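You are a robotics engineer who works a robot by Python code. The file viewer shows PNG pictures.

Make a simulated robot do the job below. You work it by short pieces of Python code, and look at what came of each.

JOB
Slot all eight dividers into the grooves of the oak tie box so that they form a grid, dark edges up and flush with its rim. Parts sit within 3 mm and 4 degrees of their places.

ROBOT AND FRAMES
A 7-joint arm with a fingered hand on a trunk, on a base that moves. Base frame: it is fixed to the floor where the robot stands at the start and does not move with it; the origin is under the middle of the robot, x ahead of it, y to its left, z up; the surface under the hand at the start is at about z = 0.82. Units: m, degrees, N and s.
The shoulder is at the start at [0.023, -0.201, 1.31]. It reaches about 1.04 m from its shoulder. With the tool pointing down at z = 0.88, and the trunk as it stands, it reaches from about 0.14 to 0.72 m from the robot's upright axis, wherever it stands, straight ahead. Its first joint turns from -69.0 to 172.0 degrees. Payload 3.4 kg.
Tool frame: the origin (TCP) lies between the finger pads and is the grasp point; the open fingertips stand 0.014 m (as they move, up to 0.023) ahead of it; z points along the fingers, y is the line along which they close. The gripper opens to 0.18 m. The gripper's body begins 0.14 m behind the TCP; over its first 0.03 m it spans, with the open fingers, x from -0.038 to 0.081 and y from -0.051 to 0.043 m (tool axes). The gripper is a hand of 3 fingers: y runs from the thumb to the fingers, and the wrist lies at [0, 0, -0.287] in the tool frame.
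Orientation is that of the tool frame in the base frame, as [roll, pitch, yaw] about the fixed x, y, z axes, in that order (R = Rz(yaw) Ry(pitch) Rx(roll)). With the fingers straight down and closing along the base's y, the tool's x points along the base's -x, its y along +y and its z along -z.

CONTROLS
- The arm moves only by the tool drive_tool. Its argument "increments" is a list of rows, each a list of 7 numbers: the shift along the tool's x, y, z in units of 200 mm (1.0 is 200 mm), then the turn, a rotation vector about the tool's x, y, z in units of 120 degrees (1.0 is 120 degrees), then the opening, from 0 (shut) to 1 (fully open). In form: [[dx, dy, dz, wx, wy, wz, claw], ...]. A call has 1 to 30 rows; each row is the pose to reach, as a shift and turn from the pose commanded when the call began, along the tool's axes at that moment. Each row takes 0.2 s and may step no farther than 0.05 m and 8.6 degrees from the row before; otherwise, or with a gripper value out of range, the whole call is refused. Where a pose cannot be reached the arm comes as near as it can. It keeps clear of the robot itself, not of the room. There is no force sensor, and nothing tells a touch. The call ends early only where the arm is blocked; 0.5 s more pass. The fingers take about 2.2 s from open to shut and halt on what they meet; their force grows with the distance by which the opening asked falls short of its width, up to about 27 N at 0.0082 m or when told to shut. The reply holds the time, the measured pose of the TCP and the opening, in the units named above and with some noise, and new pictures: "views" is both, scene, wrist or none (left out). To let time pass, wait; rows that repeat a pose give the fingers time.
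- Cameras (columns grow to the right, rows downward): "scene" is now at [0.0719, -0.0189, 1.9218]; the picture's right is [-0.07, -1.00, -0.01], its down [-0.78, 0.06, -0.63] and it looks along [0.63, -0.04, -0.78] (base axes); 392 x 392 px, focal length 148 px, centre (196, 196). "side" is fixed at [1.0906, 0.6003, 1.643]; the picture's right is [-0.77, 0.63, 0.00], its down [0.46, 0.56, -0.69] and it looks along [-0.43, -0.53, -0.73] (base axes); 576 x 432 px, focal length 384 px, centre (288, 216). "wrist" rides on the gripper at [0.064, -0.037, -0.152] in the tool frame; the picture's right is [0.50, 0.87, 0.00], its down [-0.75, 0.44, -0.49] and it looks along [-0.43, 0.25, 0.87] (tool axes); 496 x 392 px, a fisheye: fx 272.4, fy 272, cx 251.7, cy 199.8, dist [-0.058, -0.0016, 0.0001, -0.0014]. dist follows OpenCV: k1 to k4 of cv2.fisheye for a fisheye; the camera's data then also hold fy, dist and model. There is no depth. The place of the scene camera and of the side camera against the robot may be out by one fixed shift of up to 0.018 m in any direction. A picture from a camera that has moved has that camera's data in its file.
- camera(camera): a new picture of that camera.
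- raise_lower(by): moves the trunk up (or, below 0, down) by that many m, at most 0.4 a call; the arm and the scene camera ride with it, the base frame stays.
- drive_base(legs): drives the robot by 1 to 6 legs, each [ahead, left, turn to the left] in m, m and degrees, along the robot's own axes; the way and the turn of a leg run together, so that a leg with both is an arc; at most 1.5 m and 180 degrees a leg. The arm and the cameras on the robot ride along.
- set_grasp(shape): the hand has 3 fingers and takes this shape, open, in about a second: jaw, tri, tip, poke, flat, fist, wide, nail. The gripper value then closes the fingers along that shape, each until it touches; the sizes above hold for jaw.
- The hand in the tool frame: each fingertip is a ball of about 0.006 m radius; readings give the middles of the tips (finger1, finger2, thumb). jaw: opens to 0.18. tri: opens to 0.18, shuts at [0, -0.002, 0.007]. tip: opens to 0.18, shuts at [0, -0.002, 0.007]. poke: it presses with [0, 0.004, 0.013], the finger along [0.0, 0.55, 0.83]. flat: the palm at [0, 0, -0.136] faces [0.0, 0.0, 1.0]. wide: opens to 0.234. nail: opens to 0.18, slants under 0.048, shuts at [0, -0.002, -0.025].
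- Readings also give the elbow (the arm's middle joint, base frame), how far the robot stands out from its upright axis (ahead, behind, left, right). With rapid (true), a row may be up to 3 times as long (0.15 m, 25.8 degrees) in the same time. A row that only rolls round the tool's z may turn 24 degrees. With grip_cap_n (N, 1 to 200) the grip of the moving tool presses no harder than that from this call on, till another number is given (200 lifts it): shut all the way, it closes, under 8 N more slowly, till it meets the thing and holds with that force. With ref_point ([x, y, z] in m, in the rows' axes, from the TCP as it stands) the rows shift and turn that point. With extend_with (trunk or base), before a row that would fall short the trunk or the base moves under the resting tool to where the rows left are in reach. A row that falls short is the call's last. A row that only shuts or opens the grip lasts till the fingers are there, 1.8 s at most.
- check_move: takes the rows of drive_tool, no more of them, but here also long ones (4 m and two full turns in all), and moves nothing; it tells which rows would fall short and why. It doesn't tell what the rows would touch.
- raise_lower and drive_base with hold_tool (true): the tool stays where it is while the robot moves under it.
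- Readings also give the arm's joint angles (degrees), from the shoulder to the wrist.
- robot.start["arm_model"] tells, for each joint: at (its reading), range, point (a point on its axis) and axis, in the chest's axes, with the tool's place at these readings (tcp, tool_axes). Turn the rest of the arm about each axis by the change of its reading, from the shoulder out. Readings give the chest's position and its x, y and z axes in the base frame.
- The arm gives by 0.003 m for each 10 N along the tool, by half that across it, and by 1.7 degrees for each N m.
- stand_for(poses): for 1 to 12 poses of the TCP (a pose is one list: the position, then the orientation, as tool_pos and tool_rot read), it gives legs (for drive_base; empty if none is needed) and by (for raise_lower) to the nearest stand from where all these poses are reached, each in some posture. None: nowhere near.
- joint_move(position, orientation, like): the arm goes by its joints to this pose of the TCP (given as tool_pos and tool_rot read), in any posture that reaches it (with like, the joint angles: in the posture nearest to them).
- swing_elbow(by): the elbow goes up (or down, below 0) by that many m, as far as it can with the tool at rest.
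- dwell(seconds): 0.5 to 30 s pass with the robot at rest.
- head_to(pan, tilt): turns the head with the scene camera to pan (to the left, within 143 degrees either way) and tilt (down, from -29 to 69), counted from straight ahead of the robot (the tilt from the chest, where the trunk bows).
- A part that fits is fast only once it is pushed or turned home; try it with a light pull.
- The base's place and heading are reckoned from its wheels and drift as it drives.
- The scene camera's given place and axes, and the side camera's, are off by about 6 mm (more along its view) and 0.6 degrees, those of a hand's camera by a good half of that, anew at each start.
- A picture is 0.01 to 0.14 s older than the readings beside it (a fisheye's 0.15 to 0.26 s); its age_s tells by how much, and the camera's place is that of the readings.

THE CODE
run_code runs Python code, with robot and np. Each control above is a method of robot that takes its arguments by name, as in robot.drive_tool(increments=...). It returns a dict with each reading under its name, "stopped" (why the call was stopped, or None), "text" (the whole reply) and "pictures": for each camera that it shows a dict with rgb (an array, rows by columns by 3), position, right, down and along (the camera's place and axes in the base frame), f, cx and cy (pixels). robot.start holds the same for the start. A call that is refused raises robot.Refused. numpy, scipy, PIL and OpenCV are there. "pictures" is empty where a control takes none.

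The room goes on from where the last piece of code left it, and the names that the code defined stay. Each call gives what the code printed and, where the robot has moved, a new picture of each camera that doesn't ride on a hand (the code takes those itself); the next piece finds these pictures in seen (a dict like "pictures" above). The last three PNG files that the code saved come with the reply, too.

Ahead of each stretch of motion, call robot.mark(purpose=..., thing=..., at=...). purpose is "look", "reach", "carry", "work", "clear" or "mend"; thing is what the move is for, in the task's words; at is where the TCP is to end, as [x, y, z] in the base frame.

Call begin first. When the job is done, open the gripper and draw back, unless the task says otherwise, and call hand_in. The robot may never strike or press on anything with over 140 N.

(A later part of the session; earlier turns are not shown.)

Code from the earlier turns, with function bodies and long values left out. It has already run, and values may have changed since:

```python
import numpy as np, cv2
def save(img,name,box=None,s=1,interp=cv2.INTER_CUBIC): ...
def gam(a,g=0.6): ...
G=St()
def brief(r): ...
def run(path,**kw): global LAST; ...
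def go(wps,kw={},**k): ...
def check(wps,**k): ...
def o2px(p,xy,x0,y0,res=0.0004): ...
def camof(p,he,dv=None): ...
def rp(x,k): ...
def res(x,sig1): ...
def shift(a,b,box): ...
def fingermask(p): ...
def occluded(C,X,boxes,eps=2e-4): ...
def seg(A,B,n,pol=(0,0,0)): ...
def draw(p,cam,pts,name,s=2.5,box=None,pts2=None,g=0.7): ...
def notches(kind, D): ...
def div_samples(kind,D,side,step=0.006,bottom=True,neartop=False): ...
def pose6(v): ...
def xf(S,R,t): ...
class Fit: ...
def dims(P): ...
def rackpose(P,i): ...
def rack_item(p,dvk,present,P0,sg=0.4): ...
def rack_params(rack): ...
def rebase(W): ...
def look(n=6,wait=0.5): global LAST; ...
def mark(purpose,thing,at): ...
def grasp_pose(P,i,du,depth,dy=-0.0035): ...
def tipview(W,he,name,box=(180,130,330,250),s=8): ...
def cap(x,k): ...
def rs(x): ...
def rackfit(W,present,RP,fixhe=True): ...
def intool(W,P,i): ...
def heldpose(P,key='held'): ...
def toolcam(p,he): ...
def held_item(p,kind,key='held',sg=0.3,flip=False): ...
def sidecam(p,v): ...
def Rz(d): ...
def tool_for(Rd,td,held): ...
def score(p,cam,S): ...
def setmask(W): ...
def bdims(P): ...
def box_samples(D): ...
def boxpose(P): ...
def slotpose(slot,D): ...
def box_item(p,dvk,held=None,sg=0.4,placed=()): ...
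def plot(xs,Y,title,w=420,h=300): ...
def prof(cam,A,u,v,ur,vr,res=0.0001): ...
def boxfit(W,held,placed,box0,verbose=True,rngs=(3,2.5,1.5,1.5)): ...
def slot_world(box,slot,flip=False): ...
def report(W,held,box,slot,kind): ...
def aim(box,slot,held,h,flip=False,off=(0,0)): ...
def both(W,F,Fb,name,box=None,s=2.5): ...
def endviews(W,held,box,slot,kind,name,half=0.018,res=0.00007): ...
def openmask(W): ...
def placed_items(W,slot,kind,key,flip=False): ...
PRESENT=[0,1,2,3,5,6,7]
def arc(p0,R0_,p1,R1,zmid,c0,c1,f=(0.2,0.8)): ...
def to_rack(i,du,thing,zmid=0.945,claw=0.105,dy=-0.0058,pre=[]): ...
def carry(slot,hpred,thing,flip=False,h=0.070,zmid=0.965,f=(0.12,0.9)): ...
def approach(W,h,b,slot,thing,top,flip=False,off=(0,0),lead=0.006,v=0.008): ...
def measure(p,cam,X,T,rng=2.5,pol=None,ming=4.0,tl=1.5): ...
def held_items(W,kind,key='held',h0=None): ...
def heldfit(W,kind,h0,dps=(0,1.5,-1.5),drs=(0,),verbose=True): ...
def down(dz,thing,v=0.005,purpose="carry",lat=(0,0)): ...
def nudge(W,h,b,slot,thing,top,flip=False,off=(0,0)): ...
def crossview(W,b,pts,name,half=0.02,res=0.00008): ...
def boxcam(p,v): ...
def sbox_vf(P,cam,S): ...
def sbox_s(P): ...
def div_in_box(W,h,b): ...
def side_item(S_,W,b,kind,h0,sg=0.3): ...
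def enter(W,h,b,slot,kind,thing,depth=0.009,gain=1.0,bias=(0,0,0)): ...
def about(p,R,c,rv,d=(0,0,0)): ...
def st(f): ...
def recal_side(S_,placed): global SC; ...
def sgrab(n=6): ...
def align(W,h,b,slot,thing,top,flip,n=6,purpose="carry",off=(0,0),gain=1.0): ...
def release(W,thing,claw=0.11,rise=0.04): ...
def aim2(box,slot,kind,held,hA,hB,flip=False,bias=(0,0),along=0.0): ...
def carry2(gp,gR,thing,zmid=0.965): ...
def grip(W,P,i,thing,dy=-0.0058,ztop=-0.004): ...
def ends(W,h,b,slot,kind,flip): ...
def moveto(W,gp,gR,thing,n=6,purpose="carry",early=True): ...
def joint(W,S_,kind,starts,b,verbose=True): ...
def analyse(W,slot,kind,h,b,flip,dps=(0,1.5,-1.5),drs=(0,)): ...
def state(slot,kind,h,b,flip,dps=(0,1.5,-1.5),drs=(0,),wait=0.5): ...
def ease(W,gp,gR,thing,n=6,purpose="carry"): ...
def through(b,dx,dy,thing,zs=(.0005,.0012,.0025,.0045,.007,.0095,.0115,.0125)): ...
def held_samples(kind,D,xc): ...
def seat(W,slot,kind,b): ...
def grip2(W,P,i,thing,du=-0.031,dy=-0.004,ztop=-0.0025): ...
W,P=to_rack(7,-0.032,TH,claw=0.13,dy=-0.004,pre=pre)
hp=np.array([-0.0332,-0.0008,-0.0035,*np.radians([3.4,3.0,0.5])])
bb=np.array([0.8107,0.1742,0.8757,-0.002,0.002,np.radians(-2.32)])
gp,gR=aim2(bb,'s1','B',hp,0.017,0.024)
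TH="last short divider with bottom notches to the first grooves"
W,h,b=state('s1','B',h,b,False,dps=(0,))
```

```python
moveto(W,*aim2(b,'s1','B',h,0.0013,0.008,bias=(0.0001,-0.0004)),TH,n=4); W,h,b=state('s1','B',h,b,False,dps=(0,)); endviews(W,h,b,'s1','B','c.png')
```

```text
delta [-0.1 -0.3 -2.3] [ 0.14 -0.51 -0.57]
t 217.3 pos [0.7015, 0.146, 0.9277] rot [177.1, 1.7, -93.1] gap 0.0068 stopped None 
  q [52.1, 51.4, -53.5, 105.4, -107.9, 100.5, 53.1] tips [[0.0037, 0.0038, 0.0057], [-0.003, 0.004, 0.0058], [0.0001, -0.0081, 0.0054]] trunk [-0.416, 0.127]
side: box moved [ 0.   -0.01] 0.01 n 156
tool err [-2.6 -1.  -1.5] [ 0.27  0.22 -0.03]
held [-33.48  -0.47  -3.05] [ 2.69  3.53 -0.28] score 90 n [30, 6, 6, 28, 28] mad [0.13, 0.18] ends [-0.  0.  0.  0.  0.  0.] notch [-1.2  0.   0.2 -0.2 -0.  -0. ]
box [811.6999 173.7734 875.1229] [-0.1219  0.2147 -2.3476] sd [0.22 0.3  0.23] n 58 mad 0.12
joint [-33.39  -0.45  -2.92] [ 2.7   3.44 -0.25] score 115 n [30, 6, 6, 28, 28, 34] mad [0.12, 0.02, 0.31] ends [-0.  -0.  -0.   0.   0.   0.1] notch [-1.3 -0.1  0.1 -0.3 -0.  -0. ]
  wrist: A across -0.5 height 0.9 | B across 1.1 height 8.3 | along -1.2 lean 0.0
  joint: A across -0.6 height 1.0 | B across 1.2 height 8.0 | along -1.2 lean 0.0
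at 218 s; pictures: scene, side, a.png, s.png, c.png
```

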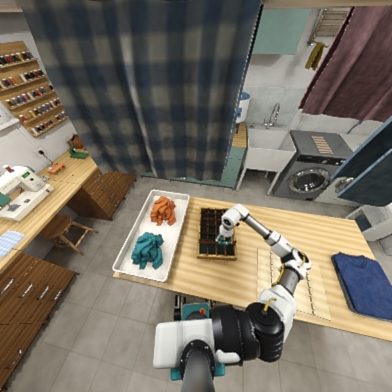

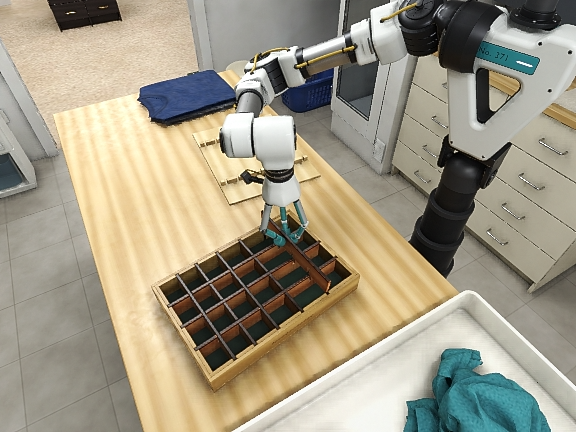

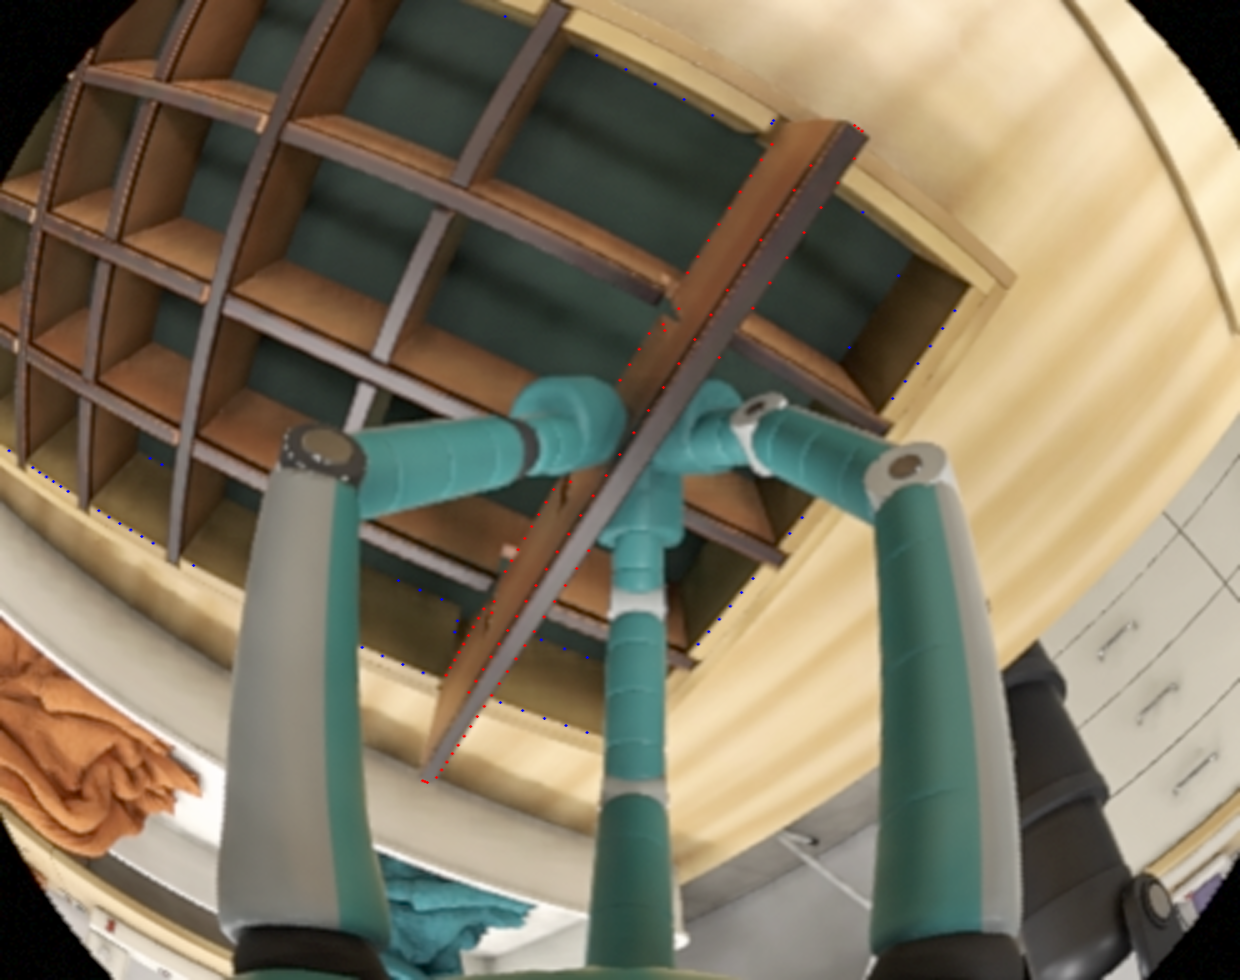

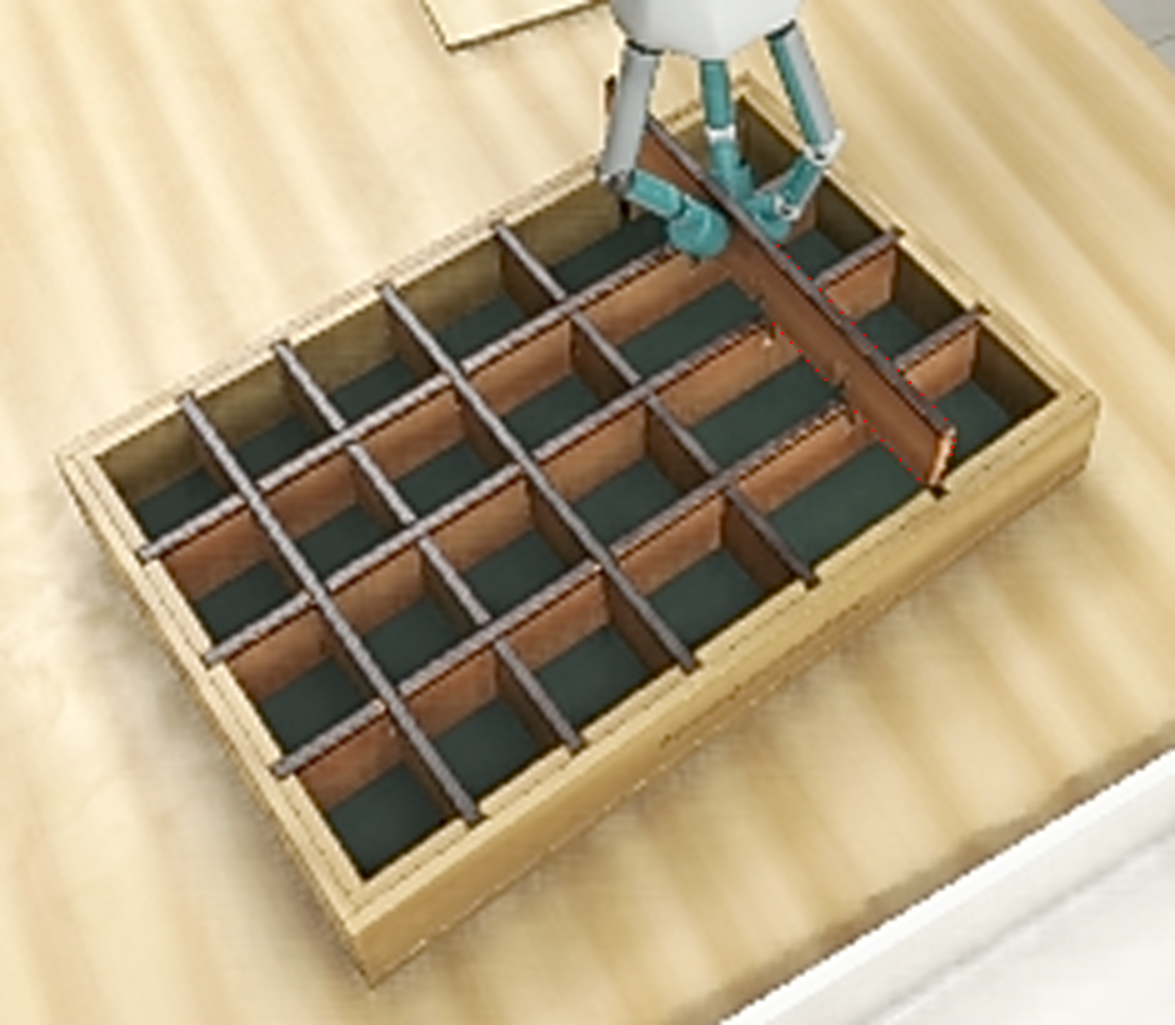

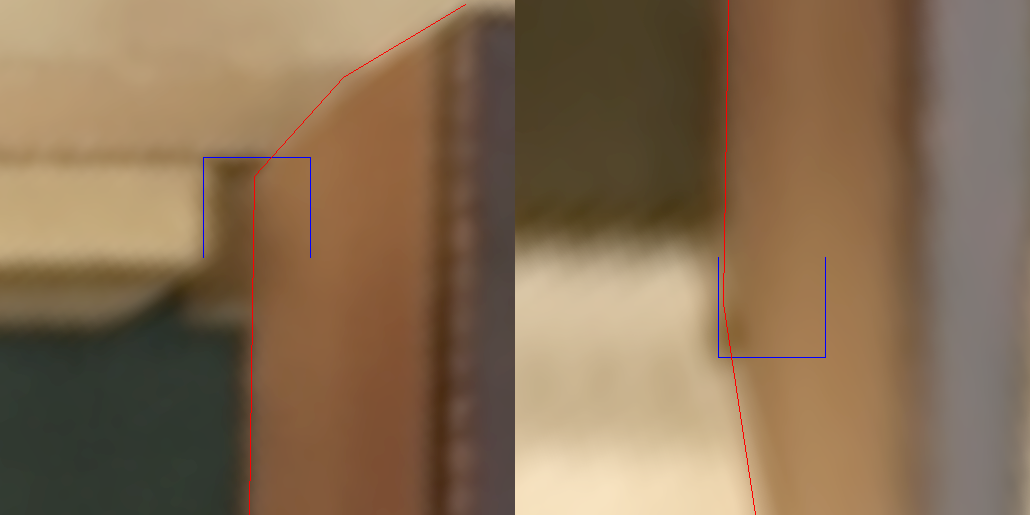

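```python
hB3=h.copy()
p0=G.p.copy(); d=np.array([0.0004,0.0009,0]); zs=[0.0003,0.0011,0.0026,0.0043,0.0055]
path=[(p0+d*[fx,fy,0]-[0,0,z],G.R,0.0) for fx,fy,z in zip([0,0,.3,.8,1],[.5,1,1,1,1],zs)]; mark("carry",TH,path[-1][0]); run(path)
W,h,b=state('s1','B',h,b,False,dps=(0,1,-1)); endviews(W,W['h1'],b,'s1','B','c.png')
```

```text
t 219.1 pos [0.7028, 0.1474, 0.9231] rot [177.1, 1.7, -93.1] gap 0.0068 stopped None 
  q [51.9, 50.9, -53.8, 104.9, -108.4, 100.1, 53.0] tips [[0.0037, 0.0038, 0.0057], [-0.003, 0.004, 0.0058], [0.0001, -0.0081, 0.0054]] trunk [-0.416, 0.127]
side: box moved [-0. -0.] -0.0 n 158
tool err [-0.8  1.3 -0.6] [0.44 0.27 0.08]
held [-33.21  -0.19  -3.8 ] [ 2.65  2.59 -0.86] score 89 n [30, 6, 7, 30, 28] mad [0.14, 0.09] ends [ 0.  0.  0. -0.  0.  0.] notch [-0.7 -0.7  0.4  0.1 -0.2 -0.   0.1]
box [812.1826 175.0114 875.5893] [ 0.0764  0.1664 -2.3158] sd [0.33 0.38 0.22] n 56 mad 0.10
joint [-33.11  -0.18  -3.65] [ 2.66  2.51 -0.82] score 112 n [30, 6, 7, 30, 28, 34] mad [0.13, 0.18, 0.38] ends [-0. -0.  0. -0.  0.  0.] notch [-0.8 -0.8  0.3  0.  -0.3 -0.   0.1]
  wrist: A across -0.5 height -1.1 | B across -1.6 height 2.1 | along 1.5 lean -0.1
  joint: A across -0.6 height -1.0 | B across -1.5 height 1.7 | along 1.5 lean -0.1
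at 220 s; pictures: scene, side, a.png, s.png, c.png
```

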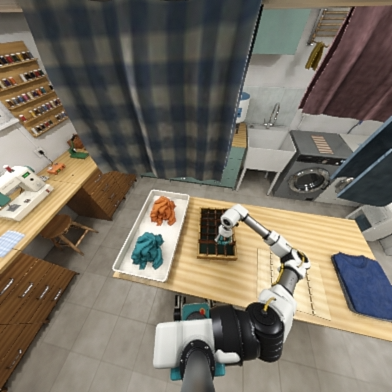

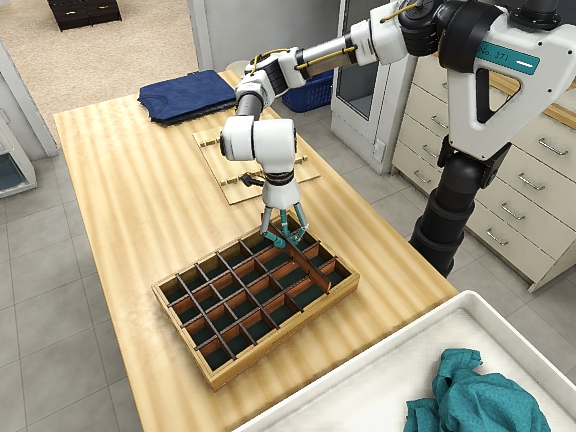

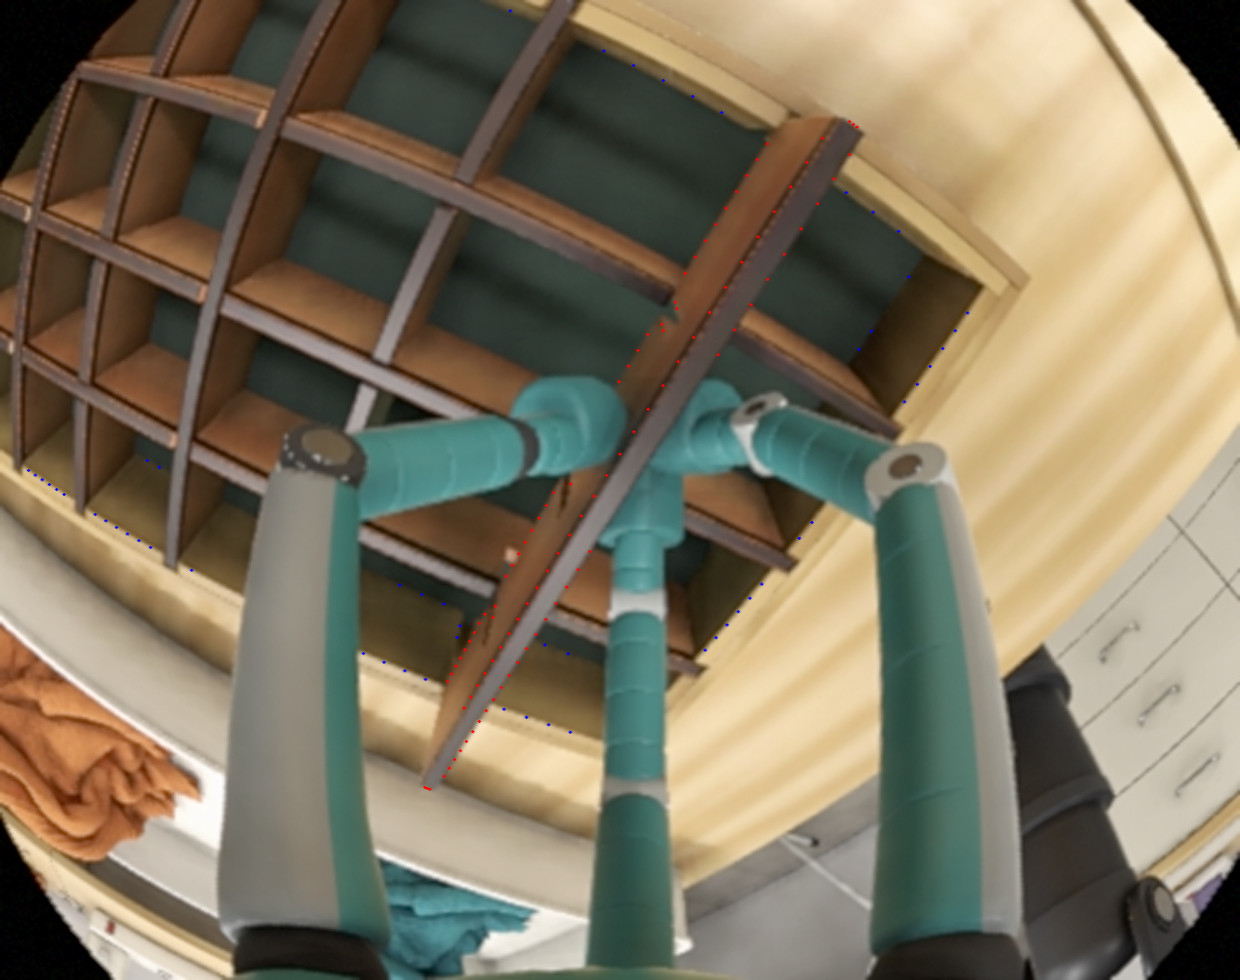

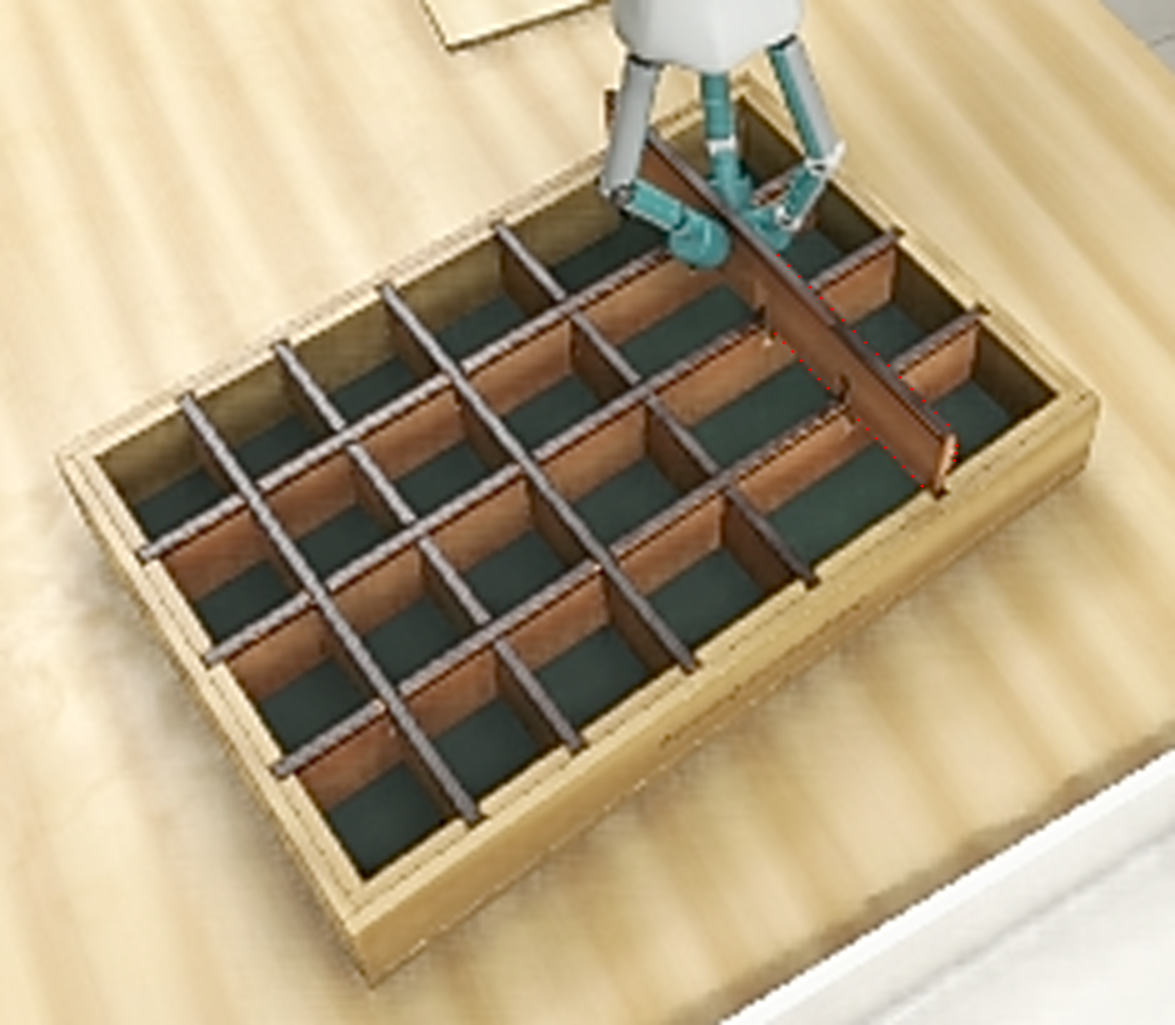

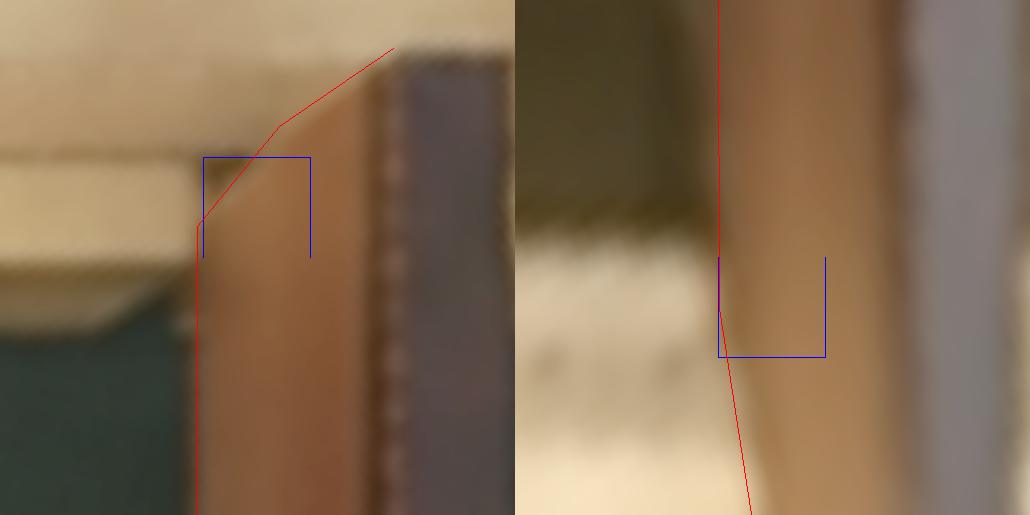

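```python
p0=G.p.copy(); R0_=G.R.copy(); d=np.array([-0.0009,-0.0006,0])
path=[(p0+d*f,Rz(0.2*f)@R0_,0.0) for f in (0.35,0.8,1.0)]; mark("carry",TH,path[-1][0]); run(path)
W,h,b=state('s1','B',hB3,b,False,dps=(0,1,-1)); endviews(W,W['h1'],b,'s1','B','c.png')
```

```text
t 220.6 pos [0.7012, 0.1479, 0.9225] rot [177.0, 1.8, -93.1] gap 0.0068 stopped None 
  q [51.7, 51.2, -53.7, 105.4, -108.3, 100.1, 53.2] tips [[0.0037, 0.0038, 0.0057], [-0.003, 0.004, 0.0058], [0.0001, -0.0081, 0.0054]] trunk [-0.416, 0.127]
side: box moved [ 0.01 -0.01] 0.01 n 156
tool err [-0.4 -0.7 -0.6] [ 0.3   0.19 -0.19]
held [-33.58  -0.47  -3.2 ] [ 2.69  3.67 -0.35] score 92 n [30, 6, 7, 30, 29] mad [0.11, 0.15] ends [-0.  0.  0.  0. -0. -0.] notch [-1.  -1.1  0.1  0.2 -0.2  0.   0.1]
box [813.5389 172.6715 875.9211] [ 0.0792  0.0133 -2.4319] sd [0.34 0.39 0.23] n 58 mad 0.09
joint [-33.52  -0.45  -3.19] [ 2.7   3.61 -0.35] score 115 n [30, 6, 7, 30, 29, 34] mad [0.1, 0.09, 0.42] ends [-0.1 -0.  -0.   0.1  0.1  0. ] notch [-1.1 -1.1  0.1  0.1 -0.3  0.   0. ]
  wrist: A across 0.0 height -4.6 | B across 0.8 height 4.2 | along 0.3 lean -0.2
  joint: A across 0.1 height -4.5 | B across 0.8 height 4.1 | along 0.3 lean -0.1
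at 221 s; pictures: scene, side, a.png, s.png, c.png
```

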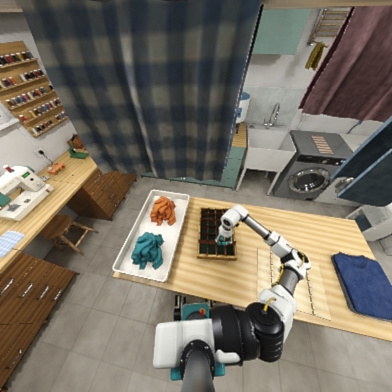

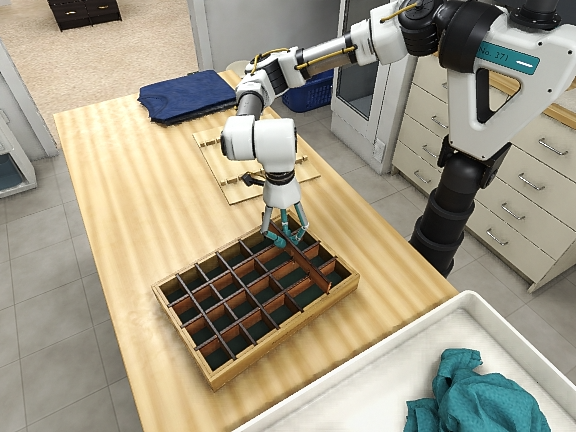

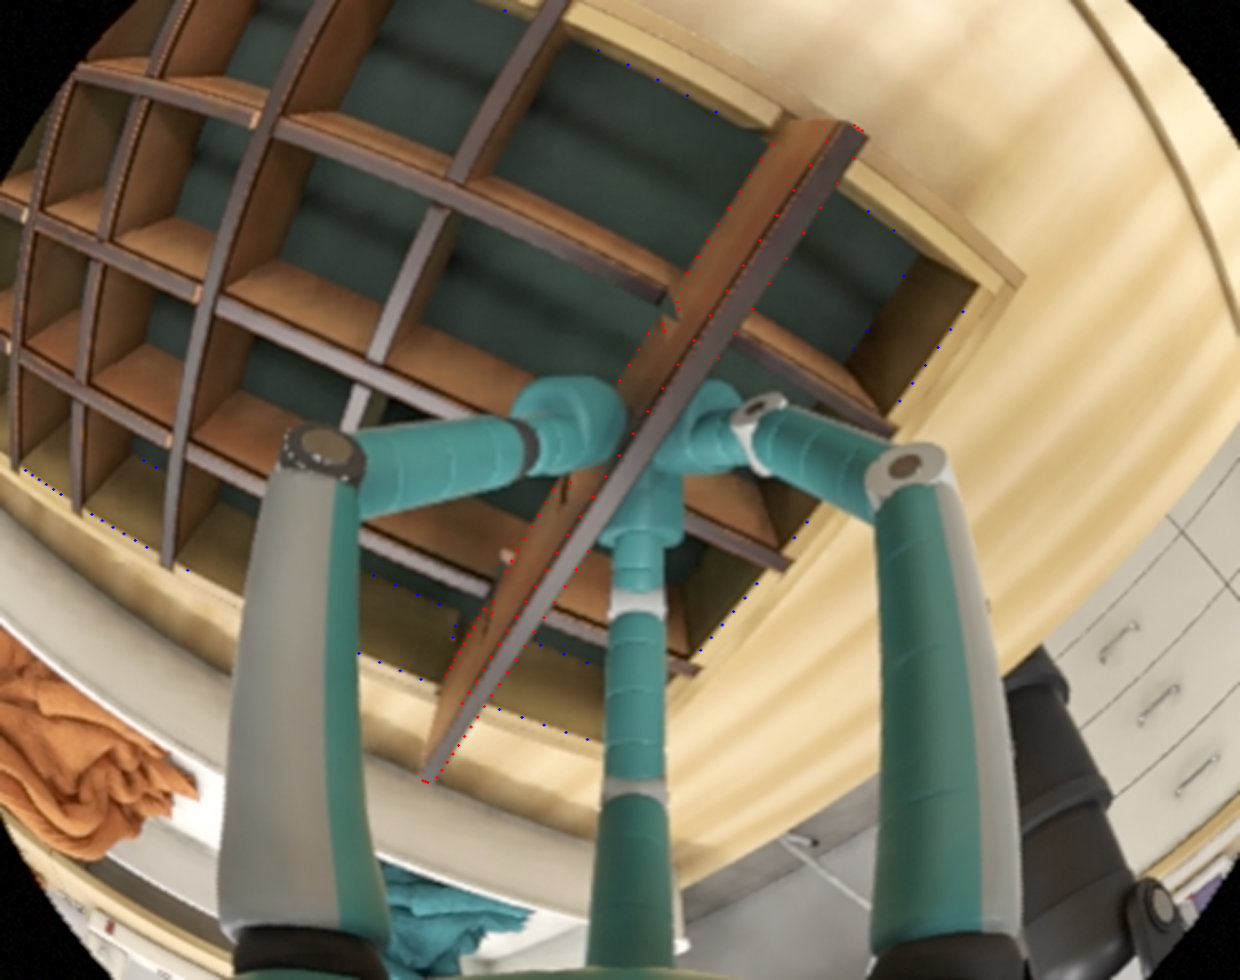

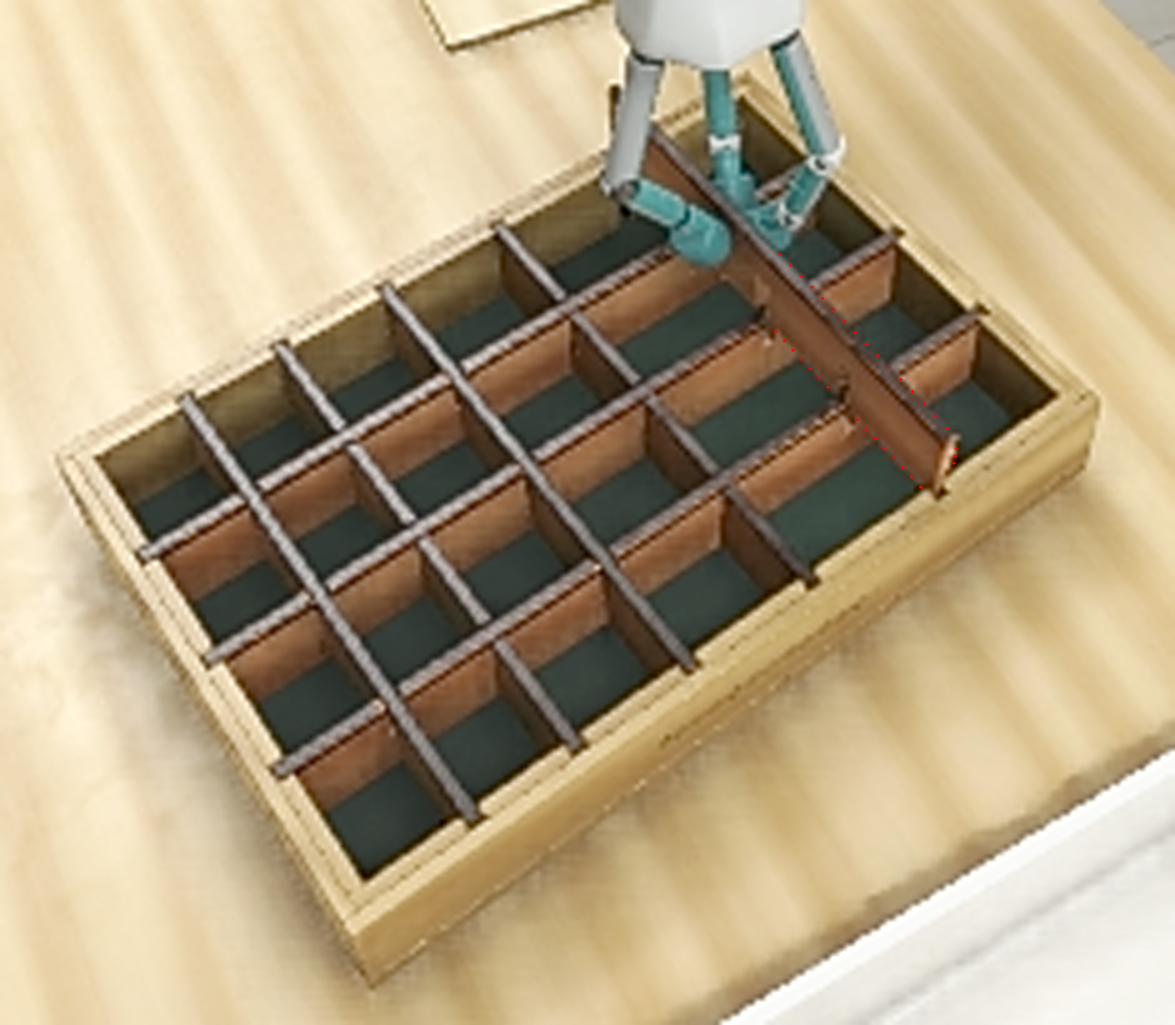

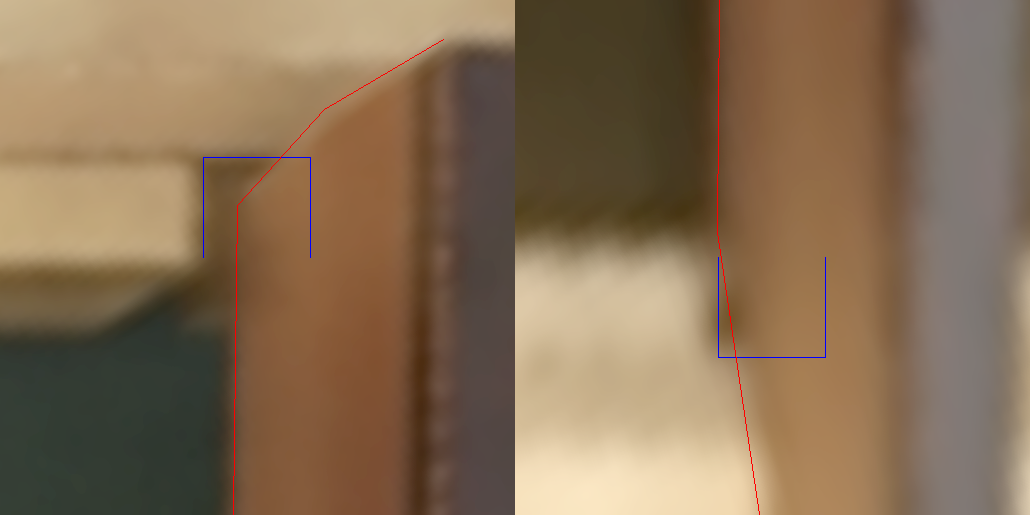

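```python
p0=G.p.copy()
path=[(p0-[0,0,z],G.R,0.0) for z in (0.0008,0.0022,0.003)]; mark("carry",TH,path[-1][0]); run(path)
W,h,b=state('s1','B',hB3,b,False,dps=(0,1,-1)); endviews(W,W['h1'],b,'s1','B','c.png')
```

```text
t 222.0 pos [0.7001, 0.1462, 0.9172] rot [177.1, 1.8, -93.1] gap 0.0068 stopped None 
  q [51.4, 51.2, -53.9, 105.2, -108.6, 99.7, 53.0] tips [[0.0037, 0.0038, 0.0057], [-0.003, 0.004, 0.0058], [0.0001, -0.0081, 0.0054]] trunk [-0.416, 0.127]
side: box moved [-0.  0.] 0.0 n 155
tool err [-0.4 -1.  -1.8] [ 0.23  0.17 -0.15]
held [-33.25  -0.48  -3.39] [ 2.68  2.77 -0.19] score 89 n [30, 6, 7, 31, 28] mad [0.14, 0.18] ends [-0.   0.   0.  -0.2 -0.1  0.1] notch [-1.3 -1.   0.1  0.1 -0.1  0.4  0.4]
box [813.5634 172.3148 875.3923] [-0.002  -0.0096 -2.427 ] sd [0.34 0.38 0.23] n 58 mad 0.10
joint [-33.18  -0.48  -3.26] [ 2.7   2.69 -0.15] score 111 n [30, 6, 7, 31, 28, 33] mad [0.13, 0.18, 0.41] ends [-0.  -0.   0.  -0.2 -0.1  0.1] notch [-1.3 -1.1  0.   0.1 -0.2  0.4  0.4]
  wrist: A across -0.3 height -6.1 | B across 1.2 height -1.4 | along 0.8 lean -0.2
  joint: A across -0.4 height -6.1 | B across 1.3 height -1.7 | along 0.8 lean -0.2
at 222 s; pictures: scene, side, a.png, s.png, c.png
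```

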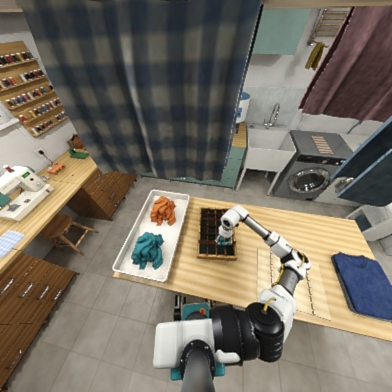

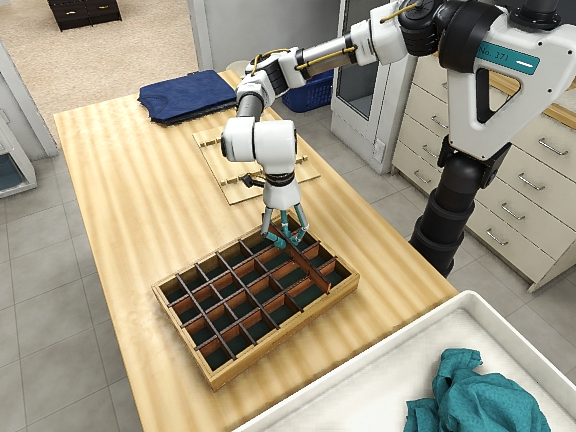

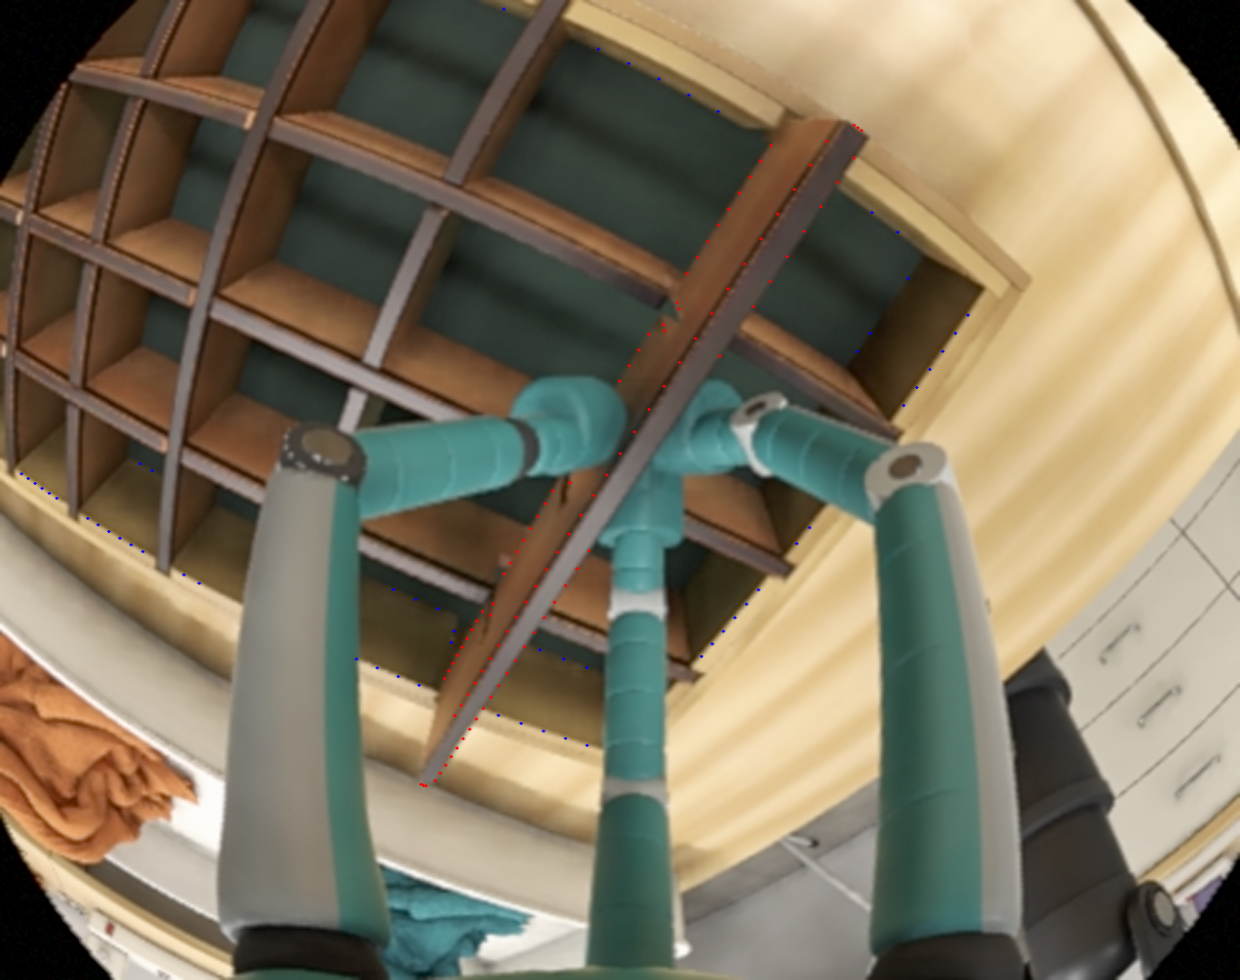

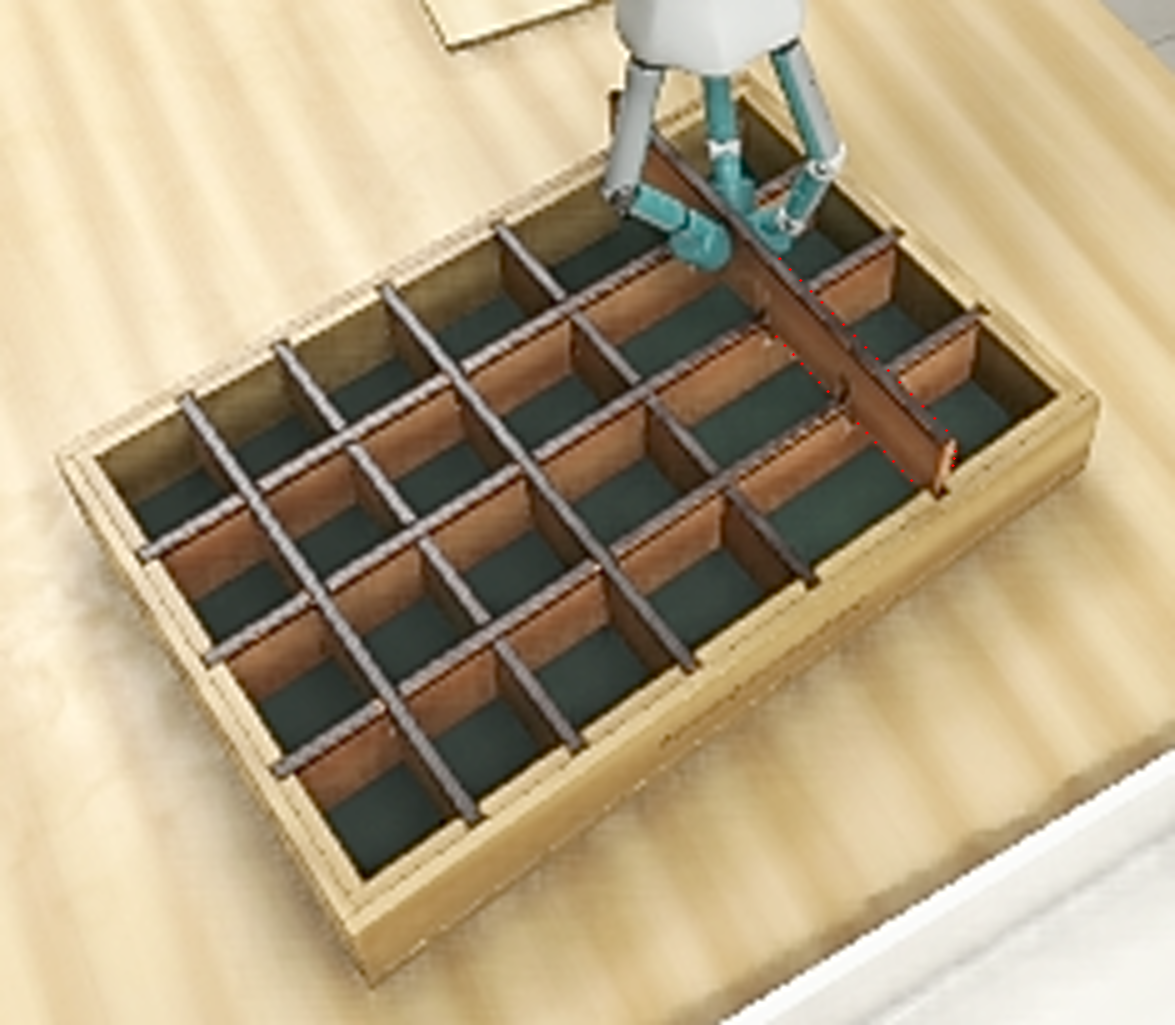

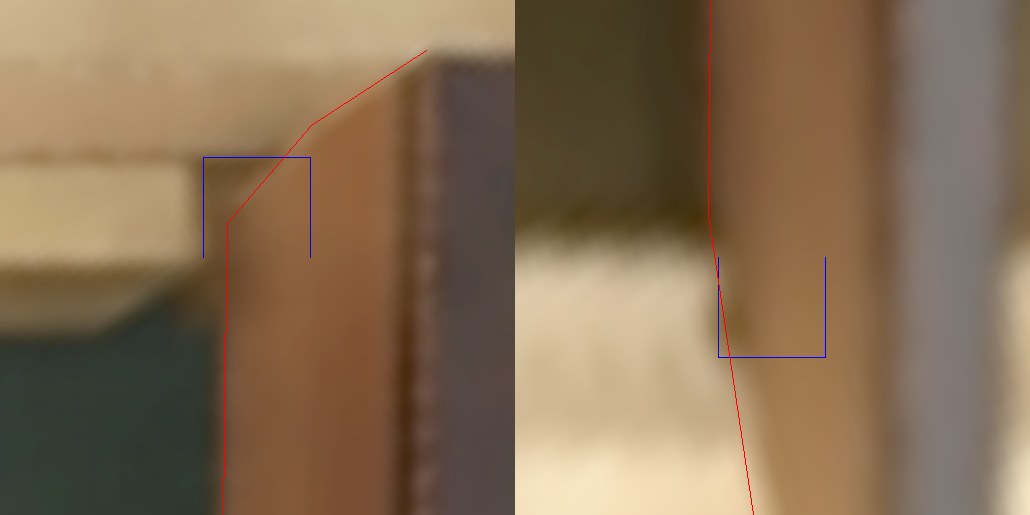

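```python
p0=G.p.copy(); d=np.array([0.0010,-0.0002,0])
path=[(p0+d*f-[0,0,z],G.R,0.0) for f,z in zip((0.5,1,1,1,1),(0,0.0002,0.0009,0.0022,0.0032))]; mark("carry",TH,path[-1][0]); run(path)
W,h,b=state('s1','B',hB3,b,False,dps=(0,1,-1)); endviews(W,W['h1'],b,'s1','B','c.png')
```

```text
t 223.6 pos [0.7031, 0.1455, 0.9164] rot [177.1, 1.9, -93.1] gap 0.0068 stopped None 
  q [51.3, 51.2, -53.9, 104.9, -108.7, 99.4, 52.7] tips [[0.0037, 0.0038, 0.0057], [-0.003, 0.004, 0.0058], [0.0001, -0.0081, 0.0054]] trunk [-0.416, 0.127]
side: box moved [0.   0.01] -0.0 n 154
tool err [-1.3 -0.9  0.7] [ 0.25  0.19 -0.22]
held [-33.33  -0.31  -3.4 ] [ 2.4   2.75 -0.5 ] score 87 n [28, 6, 7, 31, 29] mad [0.15, 0.02] ends [ 0.  0. -0. -0. -0. -0.] notch [-1.  -0.8  0.5  0.1 -0.2  0.1  0.5]
box [812.6194 172.7479 876.4806] [-0.0808  0.024  -2.4794] sd [0.33 0.37 0.22] n 59 mad 0.10
joint [-33.46  -0.21  -2.82] [ 2.48  3.43 -0.6 ] score 112 n [28, 6, 7, 31, 29, 33] mad [0.12, 0.18, 0.34] ends [-0.  -0.  -0.   0.1  0.   0. ] notch [-1.2 -1.   0.2 -0.  -0.5 -0.1  0.2]
  wrist: A across -0.4 height -7.6 | B across -0.2 height -3.5 | along 0.3 lean -0.4
  joint: A across -0.0 height -9.7 | B across -0.5 height -2.6 | along -0.2 lean -0.3
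at 224 s; pictures: scene, side, a.png, s.png, c.png
```

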